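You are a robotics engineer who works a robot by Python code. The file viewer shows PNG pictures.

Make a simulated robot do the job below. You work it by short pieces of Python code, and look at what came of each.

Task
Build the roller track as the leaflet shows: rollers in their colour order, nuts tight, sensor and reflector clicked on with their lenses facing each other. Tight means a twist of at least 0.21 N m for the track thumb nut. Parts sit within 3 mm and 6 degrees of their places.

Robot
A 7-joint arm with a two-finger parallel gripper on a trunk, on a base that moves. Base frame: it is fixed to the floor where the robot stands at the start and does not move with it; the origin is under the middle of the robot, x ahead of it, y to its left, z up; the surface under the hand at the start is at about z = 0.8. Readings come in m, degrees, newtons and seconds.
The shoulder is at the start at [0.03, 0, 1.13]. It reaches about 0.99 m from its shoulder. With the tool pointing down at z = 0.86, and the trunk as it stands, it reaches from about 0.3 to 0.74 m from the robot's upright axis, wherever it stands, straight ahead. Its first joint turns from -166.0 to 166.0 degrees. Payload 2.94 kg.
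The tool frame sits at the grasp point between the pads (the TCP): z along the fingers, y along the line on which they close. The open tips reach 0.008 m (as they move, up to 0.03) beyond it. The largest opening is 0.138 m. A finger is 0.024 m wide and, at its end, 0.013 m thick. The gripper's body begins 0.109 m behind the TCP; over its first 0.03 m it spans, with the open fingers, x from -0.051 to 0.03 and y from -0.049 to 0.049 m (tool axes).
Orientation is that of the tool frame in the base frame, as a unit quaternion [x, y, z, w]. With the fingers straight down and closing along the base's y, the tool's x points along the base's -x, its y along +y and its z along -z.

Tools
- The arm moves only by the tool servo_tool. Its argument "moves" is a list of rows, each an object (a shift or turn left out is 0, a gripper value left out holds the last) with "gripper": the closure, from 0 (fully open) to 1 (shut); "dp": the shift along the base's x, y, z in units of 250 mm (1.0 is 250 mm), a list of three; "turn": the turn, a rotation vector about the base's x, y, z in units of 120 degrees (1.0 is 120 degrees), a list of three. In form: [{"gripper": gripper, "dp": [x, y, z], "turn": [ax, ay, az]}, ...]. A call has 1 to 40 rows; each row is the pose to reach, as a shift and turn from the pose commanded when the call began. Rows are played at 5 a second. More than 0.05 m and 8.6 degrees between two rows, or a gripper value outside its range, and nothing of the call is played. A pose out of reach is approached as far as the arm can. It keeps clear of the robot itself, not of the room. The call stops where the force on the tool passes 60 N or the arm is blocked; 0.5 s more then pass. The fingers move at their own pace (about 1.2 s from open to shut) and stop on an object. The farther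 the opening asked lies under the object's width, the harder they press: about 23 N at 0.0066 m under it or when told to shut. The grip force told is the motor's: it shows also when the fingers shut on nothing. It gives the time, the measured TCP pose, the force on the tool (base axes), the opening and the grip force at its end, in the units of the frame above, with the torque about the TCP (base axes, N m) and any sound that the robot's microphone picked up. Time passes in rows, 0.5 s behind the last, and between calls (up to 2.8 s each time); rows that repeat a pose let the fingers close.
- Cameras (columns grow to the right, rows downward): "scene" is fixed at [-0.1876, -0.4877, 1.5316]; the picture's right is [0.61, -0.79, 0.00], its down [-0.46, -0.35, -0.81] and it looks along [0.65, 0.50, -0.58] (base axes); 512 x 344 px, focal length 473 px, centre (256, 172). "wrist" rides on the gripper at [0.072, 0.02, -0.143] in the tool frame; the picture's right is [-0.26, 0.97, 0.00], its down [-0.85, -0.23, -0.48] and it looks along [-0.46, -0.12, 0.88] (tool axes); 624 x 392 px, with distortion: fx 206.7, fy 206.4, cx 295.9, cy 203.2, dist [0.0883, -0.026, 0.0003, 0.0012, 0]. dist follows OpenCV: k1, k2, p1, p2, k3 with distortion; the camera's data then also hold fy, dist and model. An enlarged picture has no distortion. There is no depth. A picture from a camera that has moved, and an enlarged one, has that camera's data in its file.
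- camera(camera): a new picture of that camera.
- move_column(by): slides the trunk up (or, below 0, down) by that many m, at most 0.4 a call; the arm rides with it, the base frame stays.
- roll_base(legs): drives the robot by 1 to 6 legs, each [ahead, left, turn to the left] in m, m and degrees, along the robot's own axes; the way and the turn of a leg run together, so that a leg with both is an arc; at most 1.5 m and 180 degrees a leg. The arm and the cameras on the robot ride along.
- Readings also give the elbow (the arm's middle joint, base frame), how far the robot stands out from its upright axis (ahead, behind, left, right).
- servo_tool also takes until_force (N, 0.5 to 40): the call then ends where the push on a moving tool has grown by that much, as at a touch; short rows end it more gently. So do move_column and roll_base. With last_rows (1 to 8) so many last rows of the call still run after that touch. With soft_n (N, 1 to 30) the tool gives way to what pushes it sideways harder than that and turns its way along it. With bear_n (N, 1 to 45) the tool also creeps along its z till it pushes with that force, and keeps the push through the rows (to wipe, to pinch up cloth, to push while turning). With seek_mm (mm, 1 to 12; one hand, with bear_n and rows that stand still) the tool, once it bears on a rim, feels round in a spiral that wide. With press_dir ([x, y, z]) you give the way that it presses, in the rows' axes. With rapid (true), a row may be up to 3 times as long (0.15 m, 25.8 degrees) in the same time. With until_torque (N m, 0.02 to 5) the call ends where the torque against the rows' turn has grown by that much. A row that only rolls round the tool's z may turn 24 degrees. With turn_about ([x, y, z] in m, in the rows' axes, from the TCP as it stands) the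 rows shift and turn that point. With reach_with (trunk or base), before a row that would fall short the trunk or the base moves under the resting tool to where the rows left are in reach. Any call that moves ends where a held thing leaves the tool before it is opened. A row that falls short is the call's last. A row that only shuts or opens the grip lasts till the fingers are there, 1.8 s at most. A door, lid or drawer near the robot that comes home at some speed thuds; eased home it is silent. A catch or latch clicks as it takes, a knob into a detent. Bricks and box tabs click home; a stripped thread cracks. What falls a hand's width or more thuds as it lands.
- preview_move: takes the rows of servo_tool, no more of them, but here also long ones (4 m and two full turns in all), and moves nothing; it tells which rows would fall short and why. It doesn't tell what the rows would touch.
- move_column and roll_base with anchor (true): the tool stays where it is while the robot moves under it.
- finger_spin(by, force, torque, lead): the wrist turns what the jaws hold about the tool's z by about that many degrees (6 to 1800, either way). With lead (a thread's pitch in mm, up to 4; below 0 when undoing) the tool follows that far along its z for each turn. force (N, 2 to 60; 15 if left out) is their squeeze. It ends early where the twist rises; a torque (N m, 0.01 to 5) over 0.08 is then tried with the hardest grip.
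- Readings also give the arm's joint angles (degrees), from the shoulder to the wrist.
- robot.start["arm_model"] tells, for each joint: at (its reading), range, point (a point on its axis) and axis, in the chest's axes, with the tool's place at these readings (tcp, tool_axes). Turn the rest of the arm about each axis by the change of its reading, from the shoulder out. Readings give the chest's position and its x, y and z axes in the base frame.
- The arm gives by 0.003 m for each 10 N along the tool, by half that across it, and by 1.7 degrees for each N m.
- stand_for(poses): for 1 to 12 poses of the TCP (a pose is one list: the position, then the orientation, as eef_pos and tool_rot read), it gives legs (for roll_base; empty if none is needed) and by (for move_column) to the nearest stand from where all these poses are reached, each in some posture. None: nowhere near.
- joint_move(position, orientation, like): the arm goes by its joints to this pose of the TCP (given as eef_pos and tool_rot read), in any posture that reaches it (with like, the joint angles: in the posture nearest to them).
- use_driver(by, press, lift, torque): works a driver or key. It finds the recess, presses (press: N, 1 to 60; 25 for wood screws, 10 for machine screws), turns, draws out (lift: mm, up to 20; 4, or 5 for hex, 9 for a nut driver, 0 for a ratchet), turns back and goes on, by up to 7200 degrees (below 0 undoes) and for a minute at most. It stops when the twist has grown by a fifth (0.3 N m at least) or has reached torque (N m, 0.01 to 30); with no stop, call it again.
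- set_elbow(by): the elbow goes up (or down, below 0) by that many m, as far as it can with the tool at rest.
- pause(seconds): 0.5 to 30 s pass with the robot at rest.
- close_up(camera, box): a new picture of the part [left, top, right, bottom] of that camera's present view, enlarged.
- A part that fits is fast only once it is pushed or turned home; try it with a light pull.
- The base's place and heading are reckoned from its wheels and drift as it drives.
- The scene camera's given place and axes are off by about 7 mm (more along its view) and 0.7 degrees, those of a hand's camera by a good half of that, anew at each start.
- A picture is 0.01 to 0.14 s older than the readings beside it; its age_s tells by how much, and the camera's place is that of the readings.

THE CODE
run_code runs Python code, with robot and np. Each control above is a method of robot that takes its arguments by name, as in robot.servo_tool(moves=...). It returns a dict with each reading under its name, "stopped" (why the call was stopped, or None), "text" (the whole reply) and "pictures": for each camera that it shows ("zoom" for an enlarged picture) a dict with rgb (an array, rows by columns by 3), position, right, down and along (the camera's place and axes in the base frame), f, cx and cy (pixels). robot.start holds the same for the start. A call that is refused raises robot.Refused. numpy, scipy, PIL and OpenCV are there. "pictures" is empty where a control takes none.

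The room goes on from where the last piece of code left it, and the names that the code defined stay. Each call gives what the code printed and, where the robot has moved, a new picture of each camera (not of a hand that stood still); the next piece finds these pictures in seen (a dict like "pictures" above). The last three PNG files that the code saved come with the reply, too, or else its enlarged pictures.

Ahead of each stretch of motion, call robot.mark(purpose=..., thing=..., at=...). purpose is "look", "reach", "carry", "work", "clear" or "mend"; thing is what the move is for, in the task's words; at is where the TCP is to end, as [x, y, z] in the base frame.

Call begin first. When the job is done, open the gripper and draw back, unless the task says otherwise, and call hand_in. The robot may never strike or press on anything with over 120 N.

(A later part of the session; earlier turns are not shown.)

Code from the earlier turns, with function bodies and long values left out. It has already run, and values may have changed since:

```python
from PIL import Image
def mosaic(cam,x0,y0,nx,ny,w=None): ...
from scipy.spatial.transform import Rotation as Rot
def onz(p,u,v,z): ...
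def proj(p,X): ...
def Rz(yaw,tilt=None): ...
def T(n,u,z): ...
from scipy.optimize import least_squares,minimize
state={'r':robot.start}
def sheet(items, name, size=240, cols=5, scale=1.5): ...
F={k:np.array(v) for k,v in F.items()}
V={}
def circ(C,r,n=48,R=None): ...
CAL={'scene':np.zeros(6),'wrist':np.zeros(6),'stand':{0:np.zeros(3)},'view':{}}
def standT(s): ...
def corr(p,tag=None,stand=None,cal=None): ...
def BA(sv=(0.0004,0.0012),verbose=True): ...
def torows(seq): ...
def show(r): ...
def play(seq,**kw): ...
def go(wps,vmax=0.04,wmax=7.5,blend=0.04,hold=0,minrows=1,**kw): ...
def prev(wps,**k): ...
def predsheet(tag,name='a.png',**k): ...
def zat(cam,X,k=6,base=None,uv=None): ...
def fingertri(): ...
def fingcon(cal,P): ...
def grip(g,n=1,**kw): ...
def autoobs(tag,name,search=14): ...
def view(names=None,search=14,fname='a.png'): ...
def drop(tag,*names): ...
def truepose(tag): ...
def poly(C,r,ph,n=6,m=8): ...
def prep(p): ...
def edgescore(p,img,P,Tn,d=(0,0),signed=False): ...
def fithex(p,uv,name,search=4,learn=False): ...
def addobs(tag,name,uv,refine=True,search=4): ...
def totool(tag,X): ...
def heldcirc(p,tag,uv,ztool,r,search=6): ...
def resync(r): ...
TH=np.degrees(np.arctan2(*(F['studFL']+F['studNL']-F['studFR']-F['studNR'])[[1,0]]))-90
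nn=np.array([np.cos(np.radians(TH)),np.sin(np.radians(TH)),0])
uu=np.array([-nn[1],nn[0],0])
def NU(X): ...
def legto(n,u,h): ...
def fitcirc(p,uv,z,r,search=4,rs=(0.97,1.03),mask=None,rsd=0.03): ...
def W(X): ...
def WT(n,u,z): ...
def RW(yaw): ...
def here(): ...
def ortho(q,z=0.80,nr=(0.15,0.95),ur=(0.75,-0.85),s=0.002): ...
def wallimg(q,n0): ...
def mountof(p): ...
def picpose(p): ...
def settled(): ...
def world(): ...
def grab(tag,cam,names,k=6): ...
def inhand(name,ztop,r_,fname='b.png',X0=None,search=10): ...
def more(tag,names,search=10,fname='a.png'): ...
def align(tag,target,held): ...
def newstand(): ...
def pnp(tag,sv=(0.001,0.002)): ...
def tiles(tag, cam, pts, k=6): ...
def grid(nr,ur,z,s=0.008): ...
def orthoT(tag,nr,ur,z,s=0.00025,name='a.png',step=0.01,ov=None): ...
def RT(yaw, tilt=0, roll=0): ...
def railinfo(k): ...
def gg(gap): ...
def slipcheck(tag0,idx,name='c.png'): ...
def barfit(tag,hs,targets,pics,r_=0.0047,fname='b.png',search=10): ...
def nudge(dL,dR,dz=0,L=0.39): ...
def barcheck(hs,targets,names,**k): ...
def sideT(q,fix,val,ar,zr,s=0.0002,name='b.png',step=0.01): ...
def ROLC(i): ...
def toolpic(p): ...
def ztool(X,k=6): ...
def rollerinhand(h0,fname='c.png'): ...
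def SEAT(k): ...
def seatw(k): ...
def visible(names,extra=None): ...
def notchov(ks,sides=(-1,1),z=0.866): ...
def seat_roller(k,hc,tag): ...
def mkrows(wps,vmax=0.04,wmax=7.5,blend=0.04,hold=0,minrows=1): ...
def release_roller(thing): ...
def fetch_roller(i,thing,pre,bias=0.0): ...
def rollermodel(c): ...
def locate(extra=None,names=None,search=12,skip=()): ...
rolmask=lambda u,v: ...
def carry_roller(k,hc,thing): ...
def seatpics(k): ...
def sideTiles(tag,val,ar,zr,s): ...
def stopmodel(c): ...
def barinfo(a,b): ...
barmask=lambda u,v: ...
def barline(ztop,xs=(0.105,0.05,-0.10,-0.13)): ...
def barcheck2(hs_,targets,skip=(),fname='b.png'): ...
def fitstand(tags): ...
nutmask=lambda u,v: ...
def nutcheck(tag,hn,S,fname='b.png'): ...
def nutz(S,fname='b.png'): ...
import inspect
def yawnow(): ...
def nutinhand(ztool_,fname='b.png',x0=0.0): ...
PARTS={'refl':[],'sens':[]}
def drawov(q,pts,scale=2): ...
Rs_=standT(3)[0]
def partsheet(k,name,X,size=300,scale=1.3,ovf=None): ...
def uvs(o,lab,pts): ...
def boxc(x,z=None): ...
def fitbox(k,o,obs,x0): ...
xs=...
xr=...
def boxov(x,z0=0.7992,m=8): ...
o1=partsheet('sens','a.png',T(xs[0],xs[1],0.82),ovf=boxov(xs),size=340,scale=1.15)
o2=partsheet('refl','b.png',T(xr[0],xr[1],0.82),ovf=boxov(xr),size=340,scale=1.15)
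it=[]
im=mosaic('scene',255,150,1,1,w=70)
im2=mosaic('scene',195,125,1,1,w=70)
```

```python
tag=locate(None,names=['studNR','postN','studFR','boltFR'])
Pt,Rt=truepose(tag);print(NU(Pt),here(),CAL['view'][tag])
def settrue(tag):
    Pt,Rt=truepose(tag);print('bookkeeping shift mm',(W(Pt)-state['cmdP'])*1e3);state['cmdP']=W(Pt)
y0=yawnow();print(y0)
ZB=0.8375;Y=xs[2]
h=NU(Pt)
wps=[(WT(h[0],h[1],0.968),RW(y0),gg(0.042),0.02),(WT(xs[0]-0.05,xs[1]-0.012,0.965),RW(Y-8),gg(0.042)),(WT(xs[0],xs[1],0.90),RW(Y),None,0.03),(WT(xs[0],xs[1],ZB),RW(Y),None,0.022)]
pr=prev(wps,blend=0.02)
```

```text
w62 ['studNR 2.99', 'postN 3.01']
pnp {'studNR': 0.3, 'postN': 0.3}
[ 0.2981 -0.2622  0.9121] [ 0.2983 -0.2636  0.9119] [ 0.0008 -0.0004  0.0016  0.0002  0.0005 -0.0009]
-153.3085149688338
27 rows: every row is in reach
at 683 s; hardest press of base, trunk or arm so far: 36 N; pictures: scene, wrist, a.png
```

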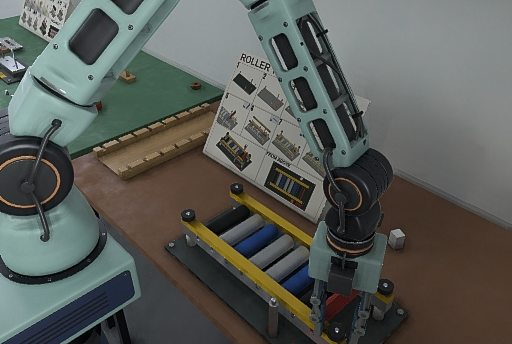

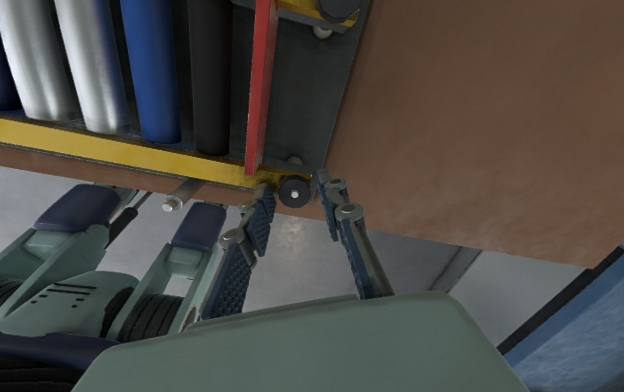

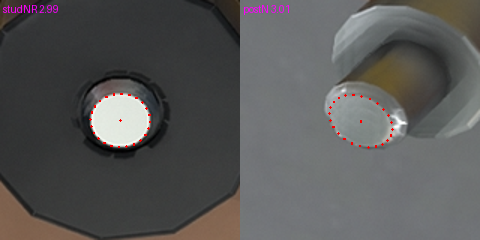

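```python
settrue(tag)
robot.mark(purpose='reach',thing='sensor',at=list(WT(xs[0],xs[1],ZB)))
r=go(wps,blend=0.02,hold=1)
def boxinhand(zt,x0=(0,0,0),fname='b.png',k=5):
    # top face of the 22 x 24 box in the tool frame
    p=ztool(np.array([x0[0]*1e-3,x0[1]*1e-3,zt+0.008]),k);img=prep(p)
    def geo(x,a_=0.0217,b_=0.0237):
        c,s=np.cos(np.radians(x[2])),np.sin(np.radians(x[2]));ex=np.array([c,s,0]);ey=np.array([-s,c,0]);C=np.array([x[0]*1e-3,x[1]*1e-3,zt]);t=np.linspace(-.42,.42,14)[:,None]
        P_=np.vstack([C+ex*a_/2+t*ey*b_,C-ex*a_/2+t*ey*b_,C+ey*b_/2+t*ex*a_,C-ey*b_/2+t*ex*a_]);Tn=np.vstack([np.tile(ey,(28,1)),np.tile(ex,(28,1))]);return P_,Tn
    f=lambda x:-edgescore(p,img,*geo(x))
    c_=sorted((f([x,y,a]),x,y,a) for x in x0[0]+np.arange(-3,3.1,0.25) for y in x0[1]+np.arange(-2.5,2.6,0.25) for a in (-1.5,0,1.5))[:4]
    s=min((minimize(f,b[1:],method='Nelder-Mead',options={'initial_simplex':np.array(b[1:])+np.vstack([np.zeros(3),np.diag([.1,.1,.5])])}) for b in c_),key=lambda s:s.fun)
    print('box top in tool (mm, mm, deg)',s.x.round(2),'z',round(zt*1e3,1))
    P_=geo(s.x)[0];c,sn=np.cos(np.radians(s.x[2])),np.sin(np.radians(s.x[2]));C=np.array([s.x[0]*1e-3,s.x[1]*1e-3,zt])
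    bot=C+[0,0,0.035]+np.array([c,sn,0])*0.011+np.linspace(-.5,.5,12)[:,None]*np.array([-sn,c,0])*0.024
    drawov(p,np.vstack([P_,bot]),2).save(fname);return s.x
tag=locate(None,names=['boltFR','postF','studFR']) if visible(['boltFR','postF','studFR']) else None
X=totool(tag,T(xs[0],xs[1],0.8342));print(X*1e3)
xb=boxinhand(X[2])
```

```text
bookkeeping shift mm [0.0493 1.4698 0.1843]
t 689.1 P [ 0.5888 -0.2674  0.8384] err mm [-1.   0.6  0.9] deg [-0.08  0.14  0.02] F [0.3, 1.1, -0.4] M [0.01, 0.02, 0.01] gap 0.0422 gf 0.1 J [16.7, 69.2, -6.6, 58.5, 7.6, 52.7, 0.0] stopped None
    joints allow a turn about the tool's z of: [190.0, -200.0] | hardest press of base, trunk or arm so far: 36 N | stops so far: 1
w63 ['boltFR 6.00']
pnp {'boltFR': 0.0}
[-2.3056  0.567   4.0441]
box top in tool (mm, mm, deg) [-1.86 -0.67  1.07] z 4.0
at 689 s; hardest press of base, trunk or arm so far: 36 N; pictures: scene, wrist, a.png, b.png
```

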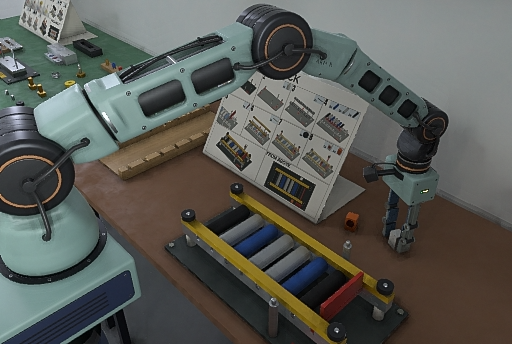

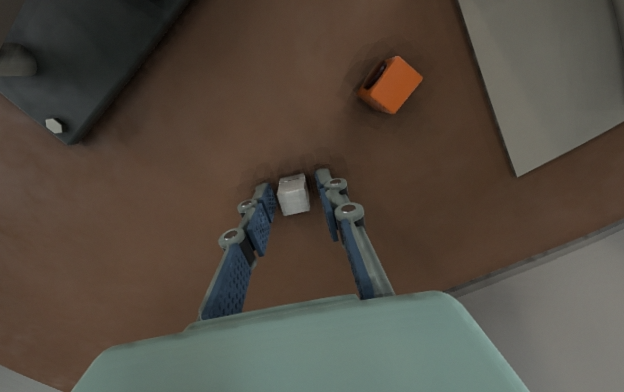

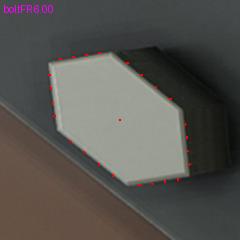

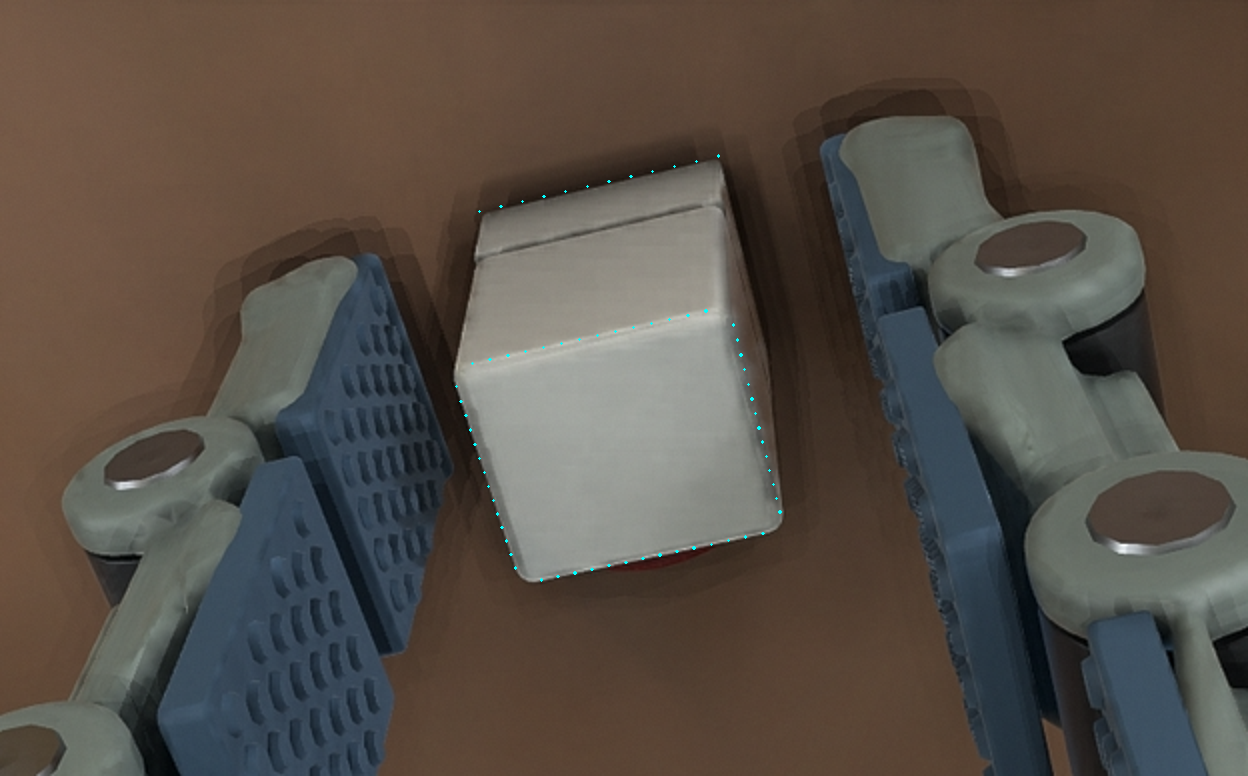

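```python
R0=state['cmdR'];P=state['cmdP']+R0.apply([xb[0]*1e-3,xb[1]*1e-3,0]);R1=R0*Rot.from_euler('z',xb[2]*0.7,degrees=True)
r=play([(P,R1,gg(0.036)),(P,R1,gg(0.03)),(P,R1,1.0)])
tag=locate(None,names=['boltFR'])
X=totool(tag,T(xs[0],xs[1],0.8342));print(X*1e3)
xb=boxinhand(X[2])
q=corr(zat('scene',T(xs[0],xs[1],0.83),6));drawov(q,boxov(xs),2).save('c.png')
```

```text
t 690.2 P [ 0.591  -0.2699  0.8389] err mm [ 0.  -0.3  1.4] deg [-0.11  0.03 -0.18] F [-0.2, 0.1, -0.1] M [0.02, 0.03, -0.03] gap 0.024 gf 22.7 J [16.7, 69.6, -6.8, 57.5, 7.8, 53.3, 0.8] stopped None
    mean force: [-0.04, -0.22, -0.52] | joints allow a turn about the tool's z of: [190.0, -200.0] | hardest press of base, trunk or arm so far: 36 N | stops so far: 1
w64 ['boltFR 6.00']
pnp {'boltFR': 0.1}
[0.5695 2.045  3.4428]
box top in tool (mm, mm, deg) [ 0.83 -1.02  0.24] z 3.4
at 690 s; hardest press of base, trunk or arm so far: 36 N; pictures: scene, wrist, a.png, b.png, c.png
```

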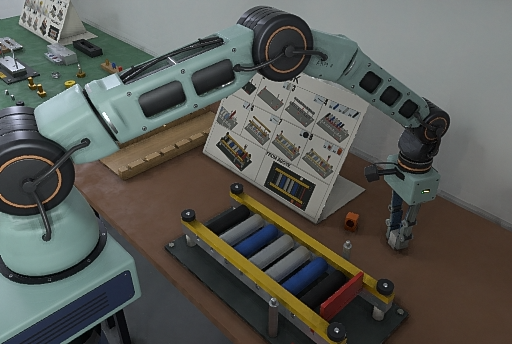

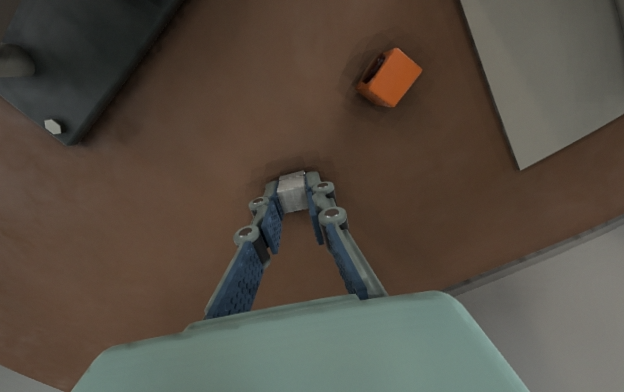

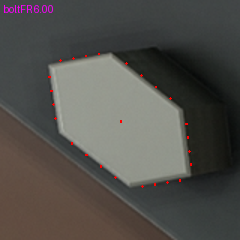

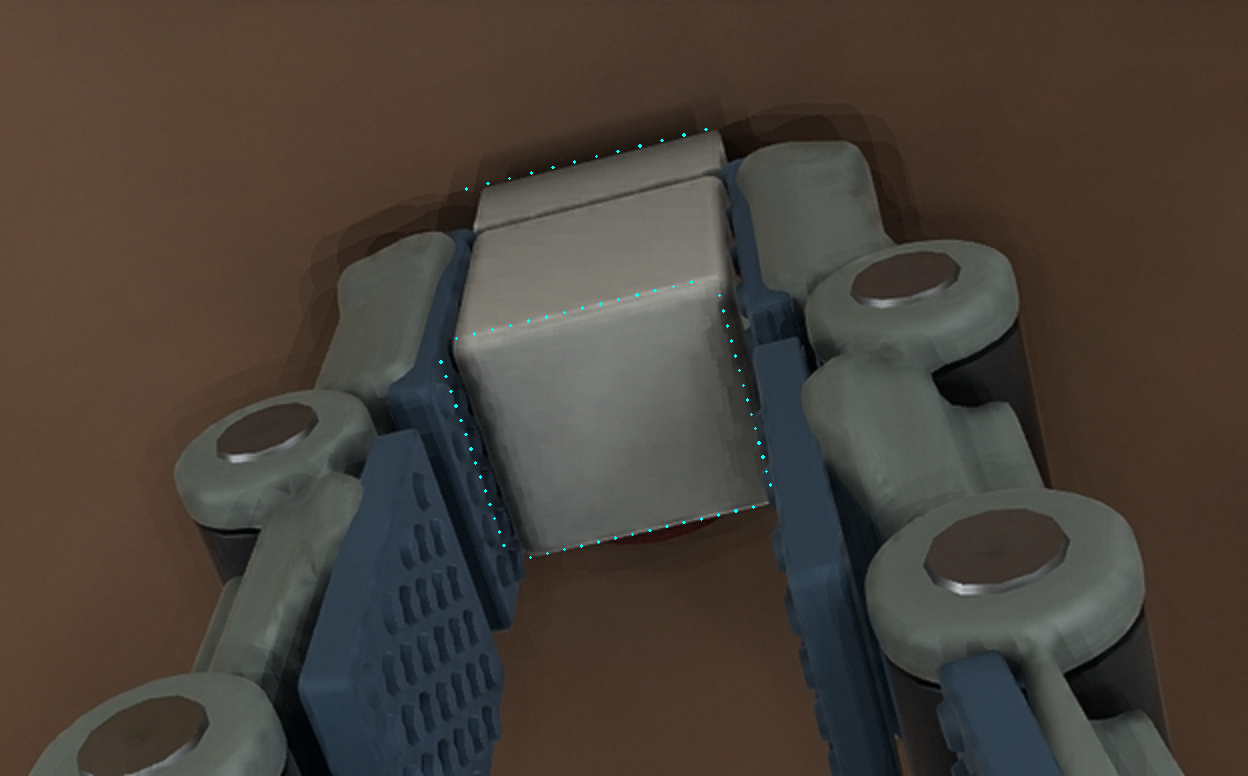

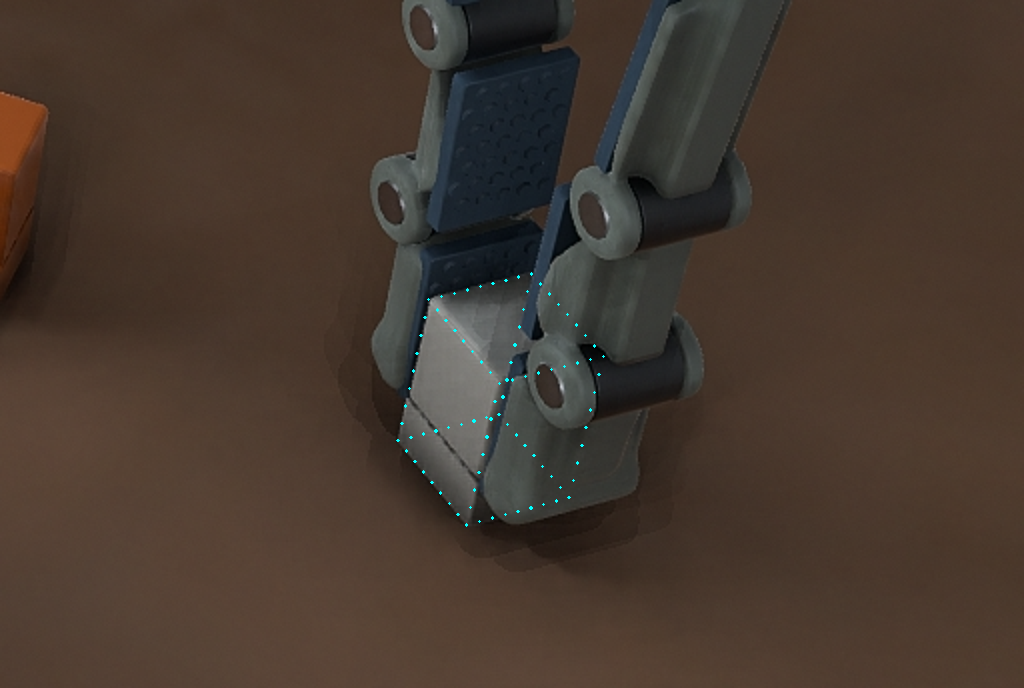

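```python
hbx=np.array([0.65,0.1,38.8])*1e-3
S=F['postF'];Y2=-179.9;h=here()
a=NU(S-(Rs_*RW(Y2)).apply(hbx)*[1,1,0])
zh=0.9013+0.005+hbx[2]
robot.mark(purpose='carry',thing='sensor',at=list(WT(a[0],a[1],0.8913+hbx[2])))
y0=yawnow()
wps=[(WT(h[0],h[1],0.862),RW(y0),None,0.02),(WT(0.58,-0.172,0.955),RW(-90),None),(WT(a[0]+0.008,a[1],0.978),RW(Y2+5),None),(WT(a[0],a[1],0.965),RW(Y2),None,0.02),(WT(a[0],a[1],zh),RW(Y2),None,0.012)]
prev(wps,blend=0.03)
r=go(wps,blend=0.03,hold=1)
boxmask=lambda u,v:(268<u<322 and 160<v<225)
tag=locate(boxmask,skip=('postF',))
d=align(tag,S,hbx)
```

```text
29 rows: every row is in reach
t 696.4 P [ 0.4348 -0.2246  0.9452] err mm [0.4 0.3 0.1] deg [ 0.07 -0.15  0.07] F [0.6, 0.3, -0.1] M [0.03, 0.02, -0.03] gap 0.024 gf 23.3 J [-10.3, 47.3, -46.7, 103.7, 44.8, 49.4, 154.1] stopped None
    joints allow a turn about the tool's z of: [30.0, -360.0] | hardest press of base, trunk or arm so far: 36 N | stops so far: 1
w65 ['studFR 2.97', 'studNR 2.97', 'boltFL 6.00', 'boltFR 6.00', 'boltNR 6.00', 'postN 2.99']
pnp {'studFR': 0.6, 'studNR': 0.9, 'boltFL': 0.4, 'boltFR': 0.6, 'boltNR': 18.7, 'postN': 1.6}
drop boltNR
pnp {'studFR': 0.4, 'studNR': 0.6, 'boltFL': 0.1, 'boltFR': 0.3, 'postN': 0.9}
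target - held (mm, n u z) [ 0.027   0.2666 -4.348 ] view corr [ 0.1206 -0.2369  0.3909] [-0.009   0.1108  0.0209] settled-cmd [ 0.1139  0.0124 -1.1627]
at 696 s; hardest press of base, trunk or arm so far: 36 N; pictures: scene, wrist, a.png
```

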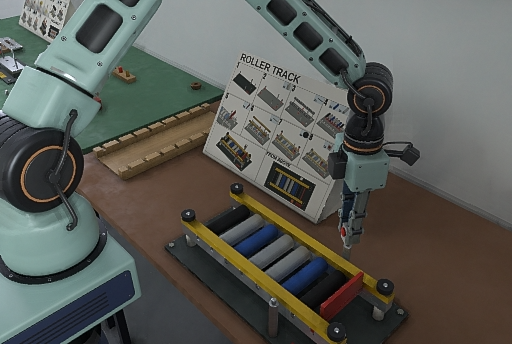

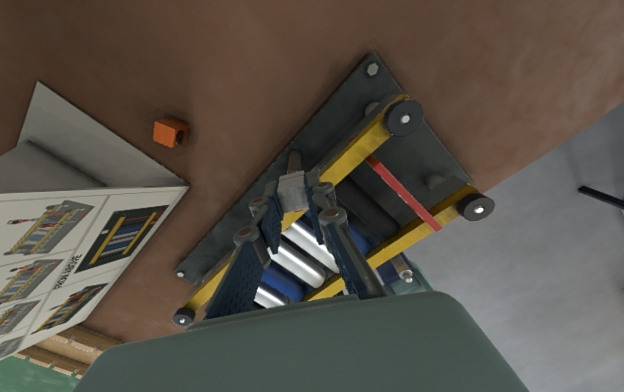

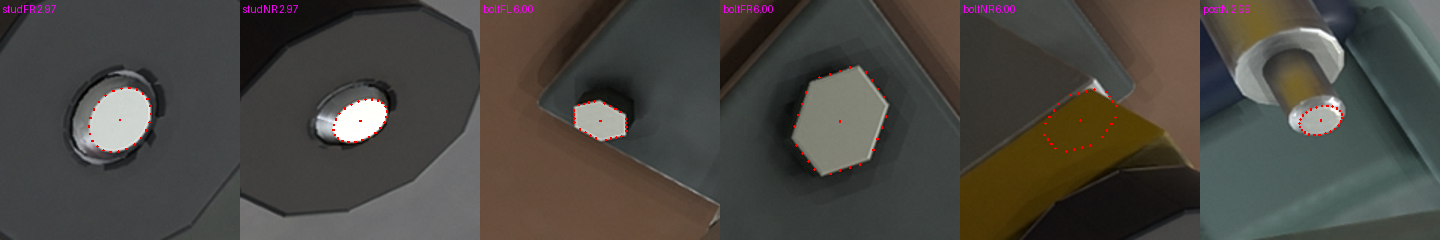

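```python
Pt,Rt=truepose(tag);x=Rt.apply([-1,0,0]);print('true yaw',np.degrees(np.arctan2(x@uu,x@nn)),'cmd yaw',yawnow(),'Y2',Y2,'y0',y0, state['r']['tool_rot'])
for yy in (0,-24.3,-90,-179.9):
    x=(Rs_*RW(yy)).apply([-1,0,0]);print(yy,np.degrees(np.arctan2(x@uu,x@nn)))
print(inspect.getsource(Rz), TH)
def boxworld(tag,hb_,yawt=0):
    Pt,Rt=truepose(tag);B=Pt+Rt.apply(hb_);x=Rt.apply([-1,0,0]);yw=np.degrees(np.arctan2(x@uu,x@nn))+yawt;b_=NU(B)
    return np.array([b_[0],b_[1],yw,0.022,0.024,b_[2]+0.035]),b_[2]
bx,zb=boxworld(tag,hbx)
ov=np.vstack([boxov(bx,zb),circ(S,0.003,12),circ(S-[0,0,0.01],0.008,24)])
q=corr(zat('scene',S+[0,0,0.015],6));drawov(q,ov,2).save('b.png')
qw=corr(zat('wrist',S+[0,0,0.0],4),tag);drawov(qw,ov,2).save('c.png')
```

```text
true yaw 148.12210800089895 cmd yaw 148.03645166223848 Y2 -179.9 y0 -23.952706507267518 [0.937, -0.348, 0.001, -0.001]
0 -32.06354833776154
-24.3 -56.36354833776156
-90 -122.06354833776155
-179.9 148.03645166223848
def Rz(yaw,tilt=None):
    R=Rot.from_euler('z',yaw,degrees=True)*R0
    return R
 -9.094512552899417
at 696 s; hardest press of base, trunk or arm so far: 36 N; pictures: b.png, c.png
```

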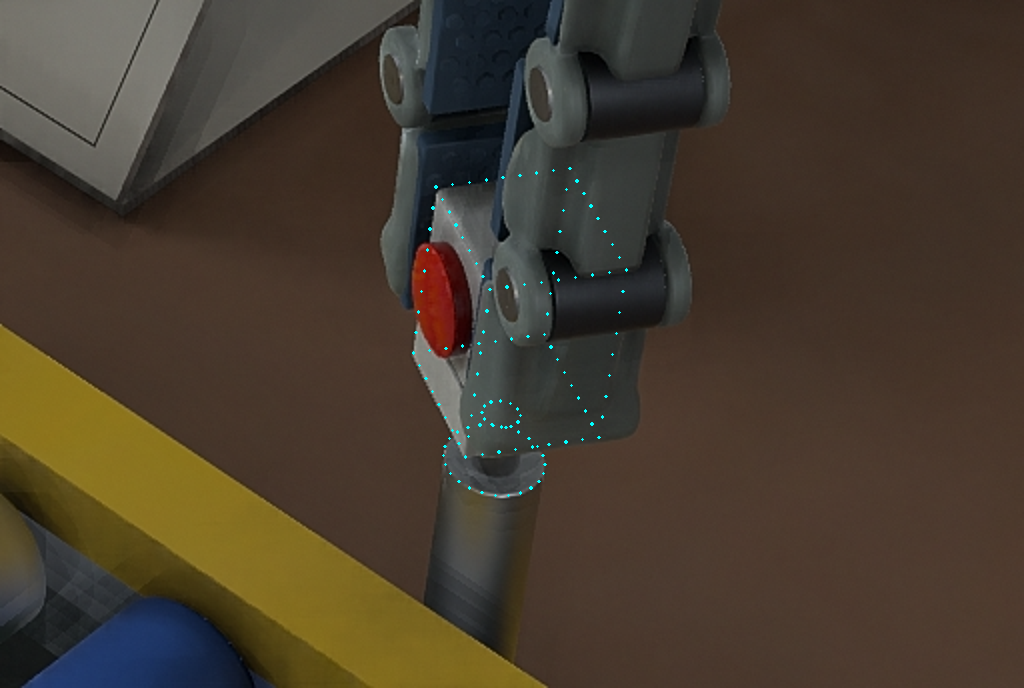

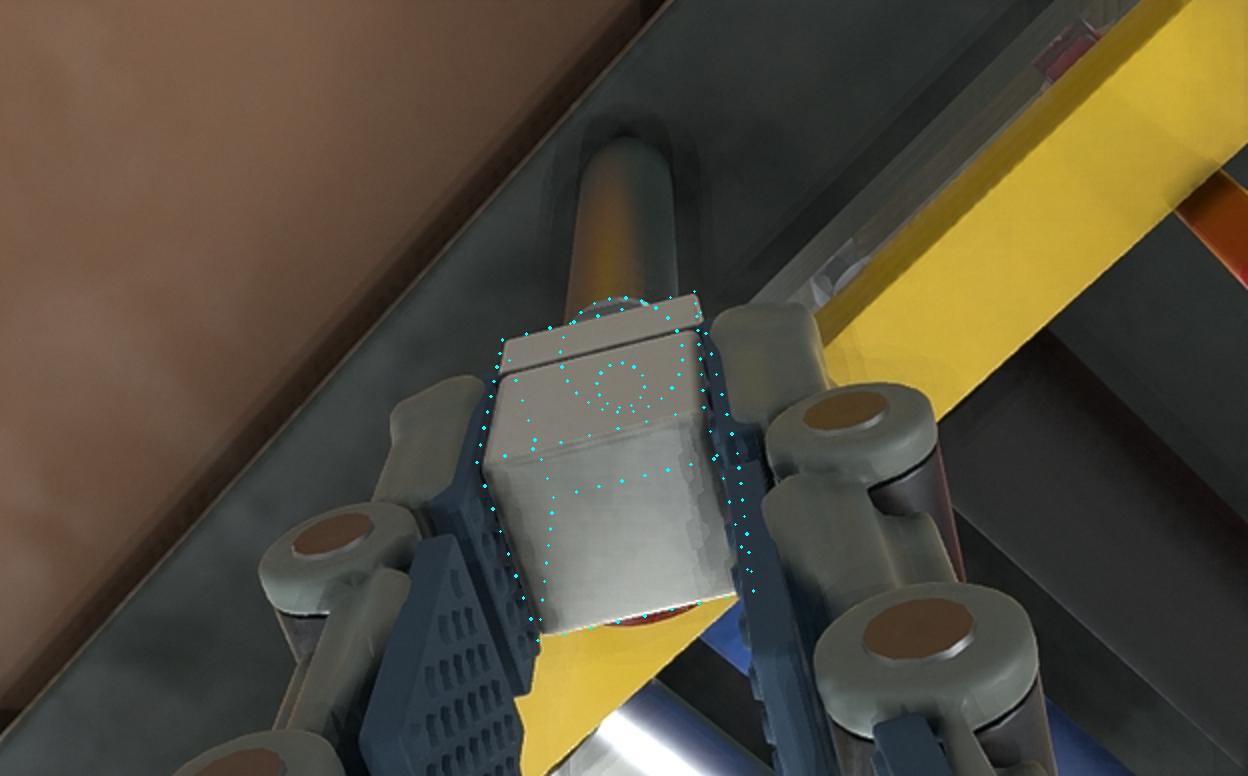

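```python
R0=Rot.from_quat([0,1,0,0])
for yy in (0,-24.3,-90,-179.9):
    x=(Rs_*RW(yy)).apply([-1,0,0]);print(yy,np.degrees(np.arctan2(x@uu,x@nn)).round(2),(Rs_*RW(yy)).apply([0,0,1]).round(4))
Rn=RW(-180.1)
P=state['cmdP']+state['cmdR'].apply(hbx)-Rn.apply(hbx)+[d[0],d[1],0]
robot.mark(purpose='mend',thing='sensor',at=list(P))
r=go([(P,Rn,None)],hold=1)
tag=locate(boxmask,skip=('postF','boltNR'))
d=align(tag,S,hbx)
def boxcheck(tag,hb_,S,yawt=0):
    bx,zb=boxworld(tag,hb_,yawt);print('box',bx.round(4),'bottom z',round(zb,4))
    ov=np.vstack([boxov(bx,zb),circ(S,0.003,12),circ(S-[0,0,0.01],0.008,24)])
    q=corr(zat('scene',S+[0,0,0.012],6));drawov(q,ov,2).save('b.png')
    qw=corr(zat('wrist',S,4),tag);drawov(qw,ov,2).save('c.png')
boxcheck(tag,hbx,S)
```

```text
0 -0.0 [ 0.  0. -1.]
-24.3 -24.3 [ 0.  0. -1.]
-90 -90.0 [ 0.  0. -1.]
-179.9 -179.9 [ 0.  0. -1.]
t 698.2 P [ 0.4339 -0.2261  0.9457] err mm [-0.3 -1.1  0.6] deg [-0.12 -0.11 -0.21] F [-0.3, -0.1, -0.8] M [-0.02, 0.0, 0.02] gap 0.024 gf 22.5 J [-5.9, 44.3, -40.2, 103.7, 38.3, 46.4, 127.0] stopped None
    joints allow a turn about the tool's z of: [60.0, -360.0] | hardest press of base, trunk or arm so far: 36 N | stops so far: 1
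w66 ['studFL 2.98', 'studNL 2.98', 'studFR 2.98', 'studNR 2.97', 'boltFL 6.00', 'boltNL 6.00', 'boltFR 6.00']
pnp {'studFL': 0.3, 'studNL': 0.7, 'studFR': 0.2, 'studNR': 0.0, 'boltFL': 0.1, 'boltNL': 16.7, 'boltFR': 0.5}
drop boltNL
pnp {'studFL': 0.2, 'studNL': 0.1, 'studFR': 0.1, 'studNR': 0.1, 'boltFL': 0.1, 'boltFR': 0.1}
target - held (mm, n u z) [-0.2707  0.2307 -5.096 ] view corr [-0.5066  1.4653 -0.6891] [ 0.0352 -0.0215  0.0667] settled-cmd [ 0.6493 -1.9296  0.7415]
box [  0.4641  -0.1559 179.7268   0.022    0.024    0.9413] bottom z 0.9063
at 698 s; hardest press of base, trunk or arm so far: 36 N; pictures: scene, wrist, a.png, b.png, c.png
```

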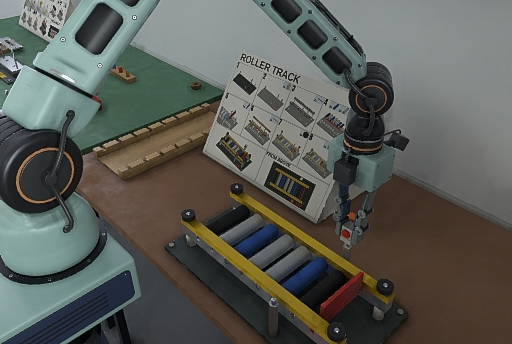

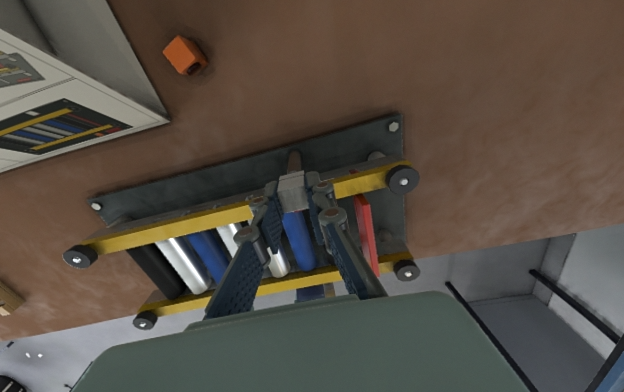

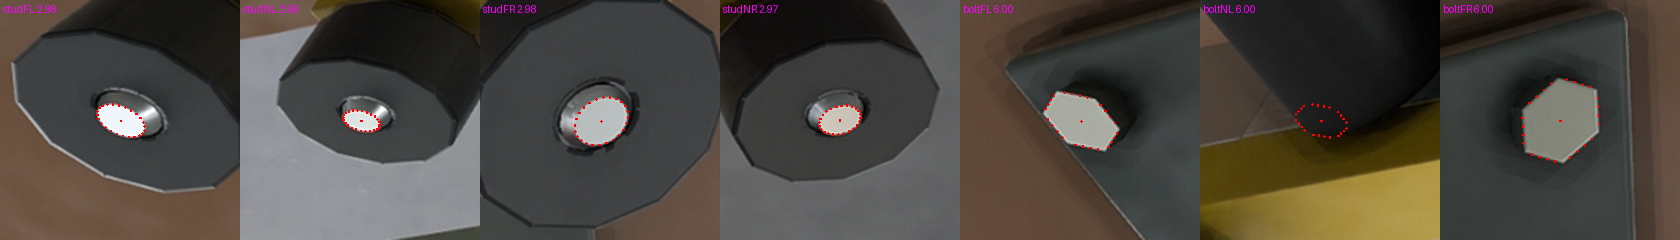

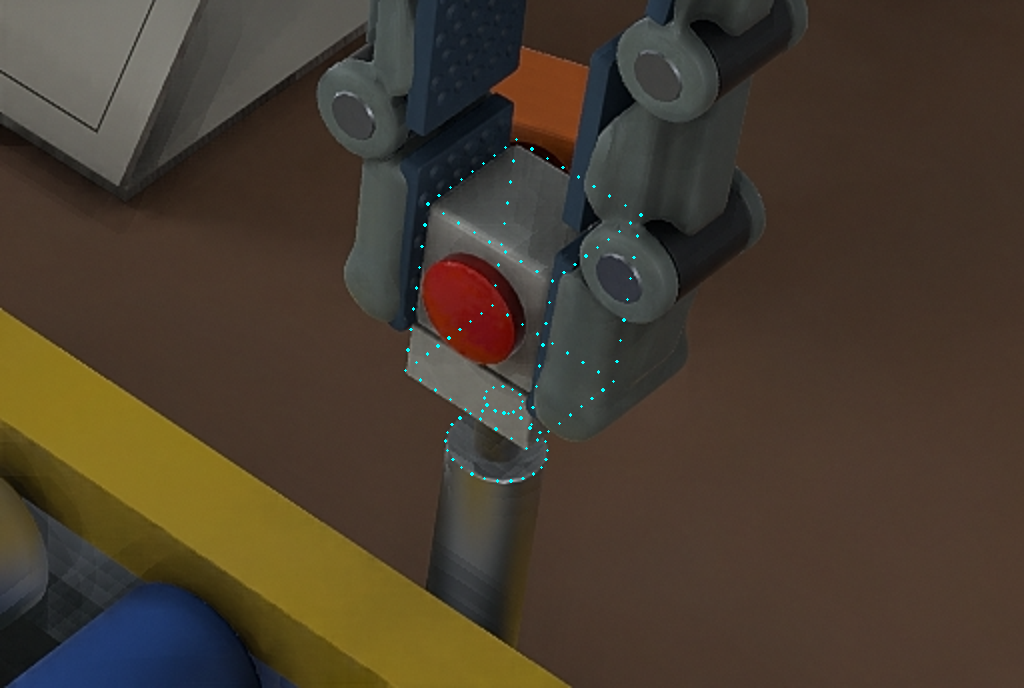

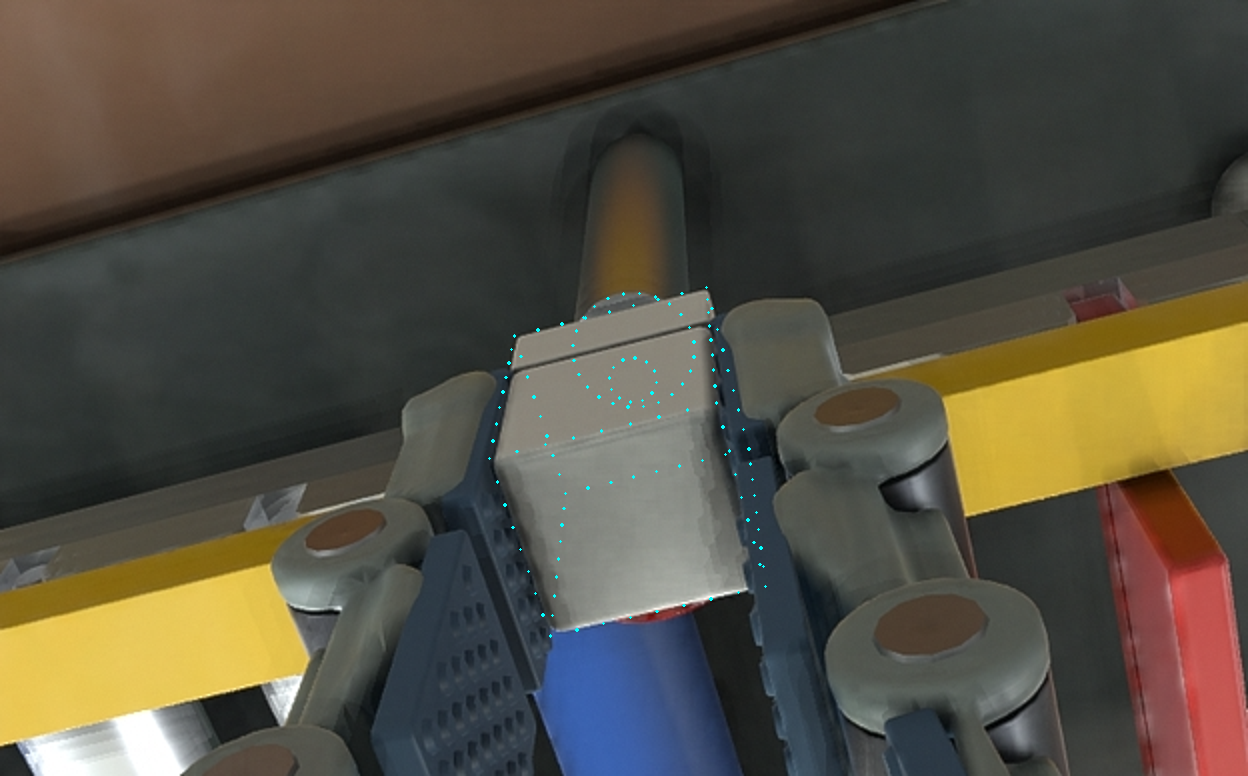

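```python
robot.mark(purpose='carry',thing='sensor',at=list(state['cmdP']+[d[0],d[1],-0.015]))
P=state['cmdP']+[d[0],d[1],0]
r=go([(P+[0,0,-0.002],None,None,0.003),(P+[0,0,-0.0175],None,None,0.003)],blend=0.002,until_force=5)
tag=locate(boxmask,skip=('postF','boltNR','boltNL'))
d=align(tag,S,hbx);boxcheck(tag,hbx,S)
```

```text
t 700.4 P [ 0.4341 -0.2258  0.9316] err mm [0. 0. 0.] deg [-0.25 -0.21 -0.33] F [2.0, -2.1, -0.7] M [0.03, -0.03, -0.01] gap 0.024 gf 23.1 J [-5.1, 45.7, -39.0, 103.9, 39.6, 44.8, 126.2] stopped stopped in row 8: the force on the tool changed by as much as was asked; the commanded pose now lies on the row's line, as far along as the tool got
    joints allow a turn about the tool's z of: [60.0, -360.0] | heard: snap | hardest press of base, trunk or arm so far: 36 N | stops so far: 1 | stopped in row 8: the force on the tool changed by as much as was asked; the commanded pose now lies on the row's line, as far along as the tool got
w67 ['studFL 2.98', 'studFR 2.99', 'studNR 2.97', 'boltFL 6.00', 'boltFR 6.00']
pnp {'studFL': 0.2, 'studFR': 0.3, 'studNR': 0.2, 'boltFL': 0.3, 'boltFR': 0.2}
target - held (mm, n u z) [-0.4282 -0.0914  9.5957] view corr [-0.6179  1.701  -0.4078] [0.0354 0.0516 0.0681] settled-cmd [ 1.2348 -1.0587 -0.8189]
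box [  0.4642  -0.1556 179.5981   0.022    0.024    0.9267] bottom z 0.8917
at 700 s; hardest press of base, trunk or arm so far: 36 N; pictures: scene, wrist, a.png, b.png, c.png
```

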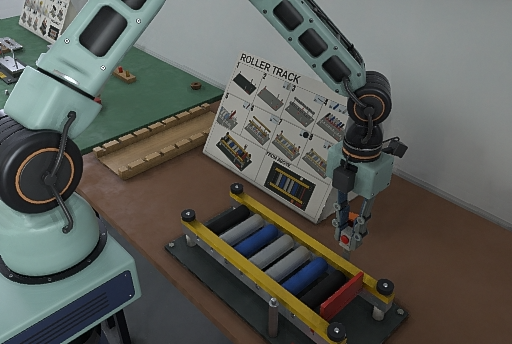

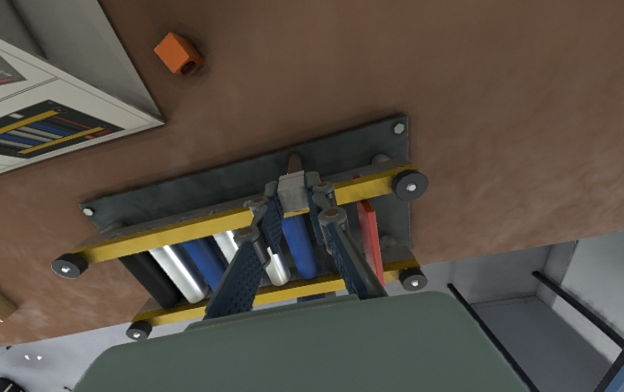

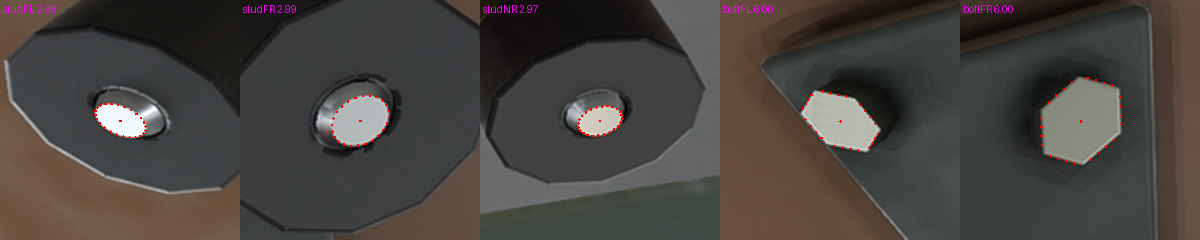

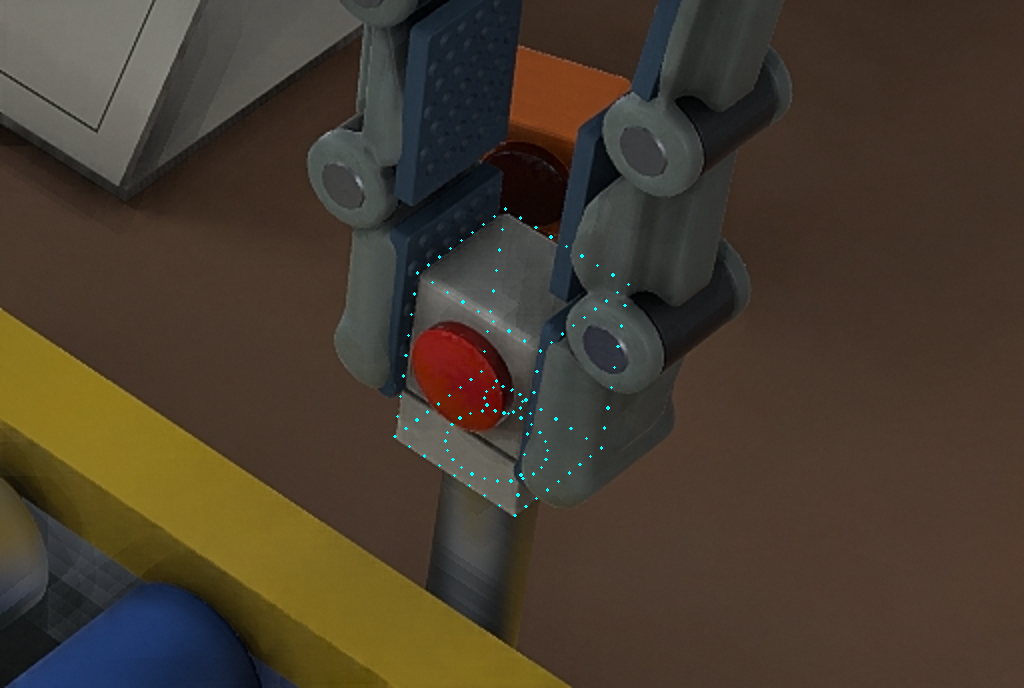

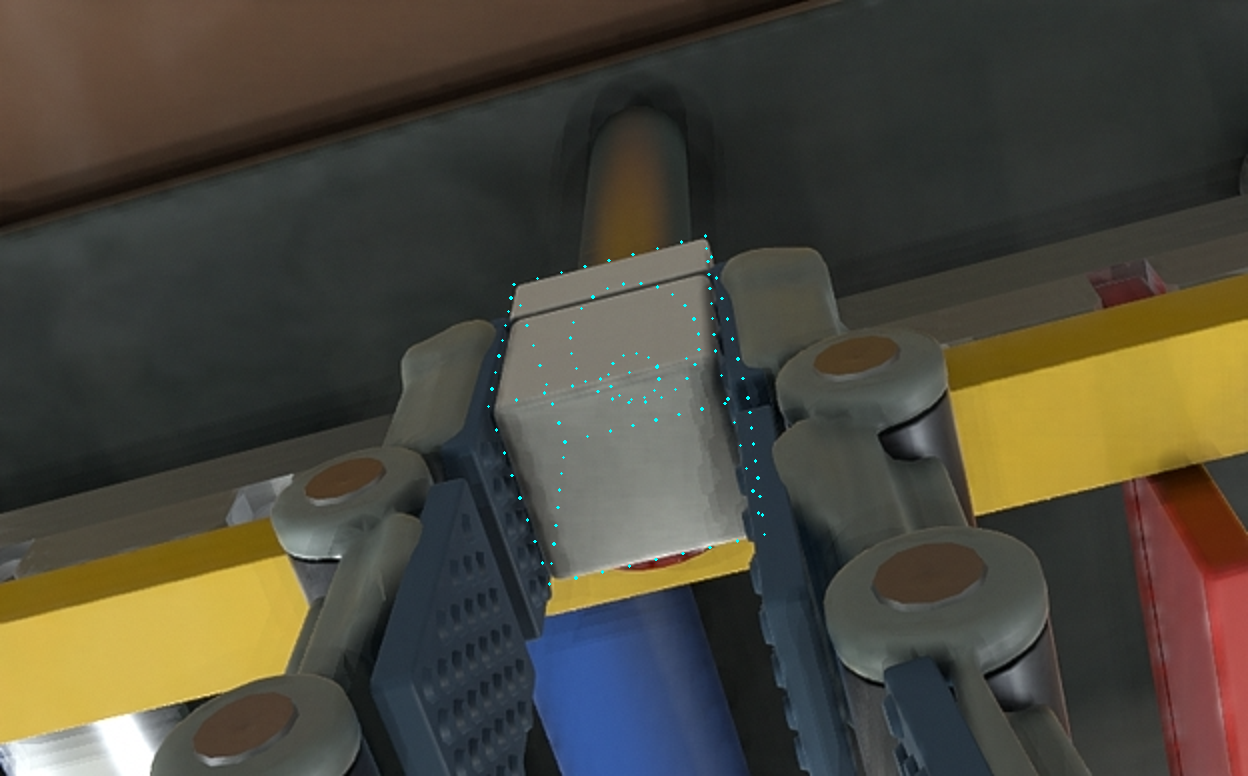

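```python
robot.mark(purpose='work',thing='sensor',at=list(state['cmdP']+[0,0,0.001]))
P=state['cmdP'].copy();Rc=state['cmdR']
r=play([(P+[0,0,0.0009],Rc,1.0)]*4)
tag=locate(boxmask,skip=('postF','boltNR','boltNL'))
d=align(tag,S,hbx)
```

```text
t 701.3 P [ 0.4341 -0.2258  0.9316] err mm [ 0.   0.  -0.9] deg [-0.25 -0.21 -0.33] F [2.4, -2.7, -2.2] M [0.03, -0.08, -0.04] gap 0.024 gf 22.7 J [-5.1, 45.6, -39.0, 104.0, 39.6, 44.8, 126.2] stopped None
    mean force: [1.62, -2.46, -2.42] | joints allow a turn about the tool's z of: [60.0, -360.0] | hardest press of base, trunk or arm so far: 36 N | stops so far: 1
w68 ['studFL 2.98', 'studFR 2.99', 'studNR 2.97', 'boltFL 6.00', 'boltFR 6.00']
pnp {'studFL': 0.1, 'studFR': 0.2, 'studNR': 0.2, 'boltFL': 0.2, 'boltFR': 0.2}
target - held (mm, n u z) [-0.4527 -0.1005  9.5981] view corr [-0.5997  1.7307 -0.4033] [0.0291 0.0494 0.0696] settled-cmd [ 1.2349 -1.0623 -1.7198]
at 701 s; hardest press of base, trunk or arm so far: 36 N; pictures: scene, wrist, a.png
```

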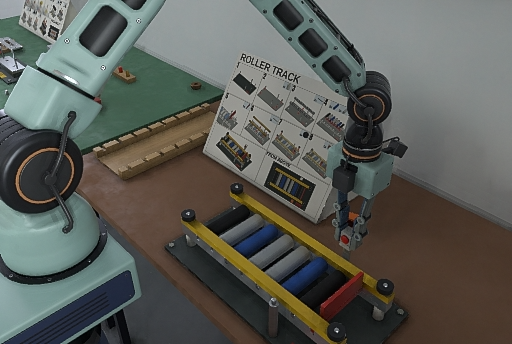

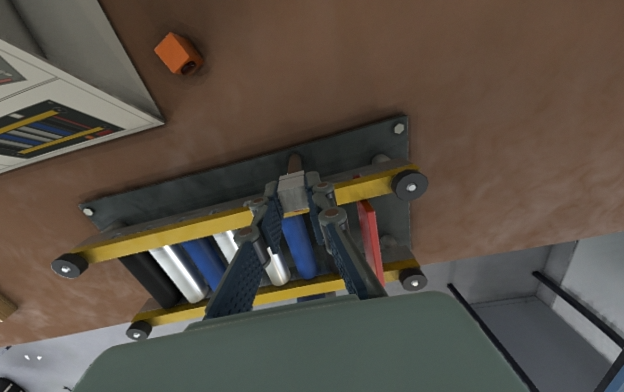

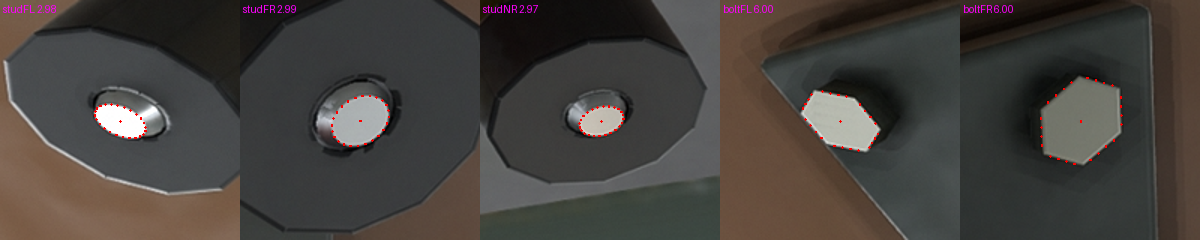

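```python
qf=corr(V[tag]['_full'],tag);print('leaflet corner',NU(onz(qf,166,122,0.80)))
Pt,Rt=truepose(tag);state['cmdP']=W(Pt)+[0,0,0.0009]
h=NU(Pt);Rc=state['cmdR'];Y=xr[2]-360
robot.mark(purpose='clear',thing='sensor',at=list(WT(h[0]+0.04,h[1],0.938)))
r=play([(W(Pt),Rc,gg(0.030)),(W(Pt),Rc,gg(0.038))])
robot.mark(purpose='reach',thing='reflector',at=list(WT(xr[0],xr[1],ZB)))
wps=[(WT(h[0]+0.045,h[1],0.938),Rc,gg(0.038),0.02),(WT(xr[0]-0.012,xr[1]-0.012,0.915),RW(Y),gg(0.038),0.03),(WT(xr[0],xr[1],0.878),RW(Y),None,0.02),(WT(xr[0],xr[1],ZB),RW(Y),None,0.018)]
pr=prev(wps,blend=0.015)
if 'every row is in reach' in pr['text']:
    r=go(wps,blend=0.015,hold=1)
    xb=boxinhand(0.0035)
```

```text
leaflet corner [ 0.5475 -0.0131  0.8   ]
t 702.3 P [ 0.4343 -0.2237  0.9297] err mm [-0.3  1.4 -0.8] deg [-0.13 -0.22 -0.21] F [0.1, -0.1, -0.3] M [-0.01, 0.03, -0.01] gap 0.038 gf 0.1 J [-5.2, 45.5, -38.9, 104.2, 39.6, 44.7, 126.1] stopped None
    joints allow a turn about the tool's z of: [60.0, -360.0] | hardest press of base, trunk or arm so far: 36 N | stops so far: 1
13 rows: every row is in reach
t 705.3 P [ 0.5798 -0.1634  0.8387] err mm [0.1 0.5 1.2] deg [ 0.11  0.01 -0.29] F [-0.7, -0.2, -0.3] M [-0.03, 0.01, 0.02] gap 0.038 gf 0.0 J [-6.6, 65.8, -30.6, 75.6, 38.2, 49.0, 127.2] stopped None
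    joints allow a turn about the tool's z of: [50.0, -350.0] | hardest press of base, trunk or arm so far: 36 N | stops so far: 1
box top in tool (mm, mm, deg) [-0.41  2.3  -0.69] z 3.5
at 705 s; hardest press of base, trunk or arm so far: 36 N; pictures: scene, wrist, b.png
```

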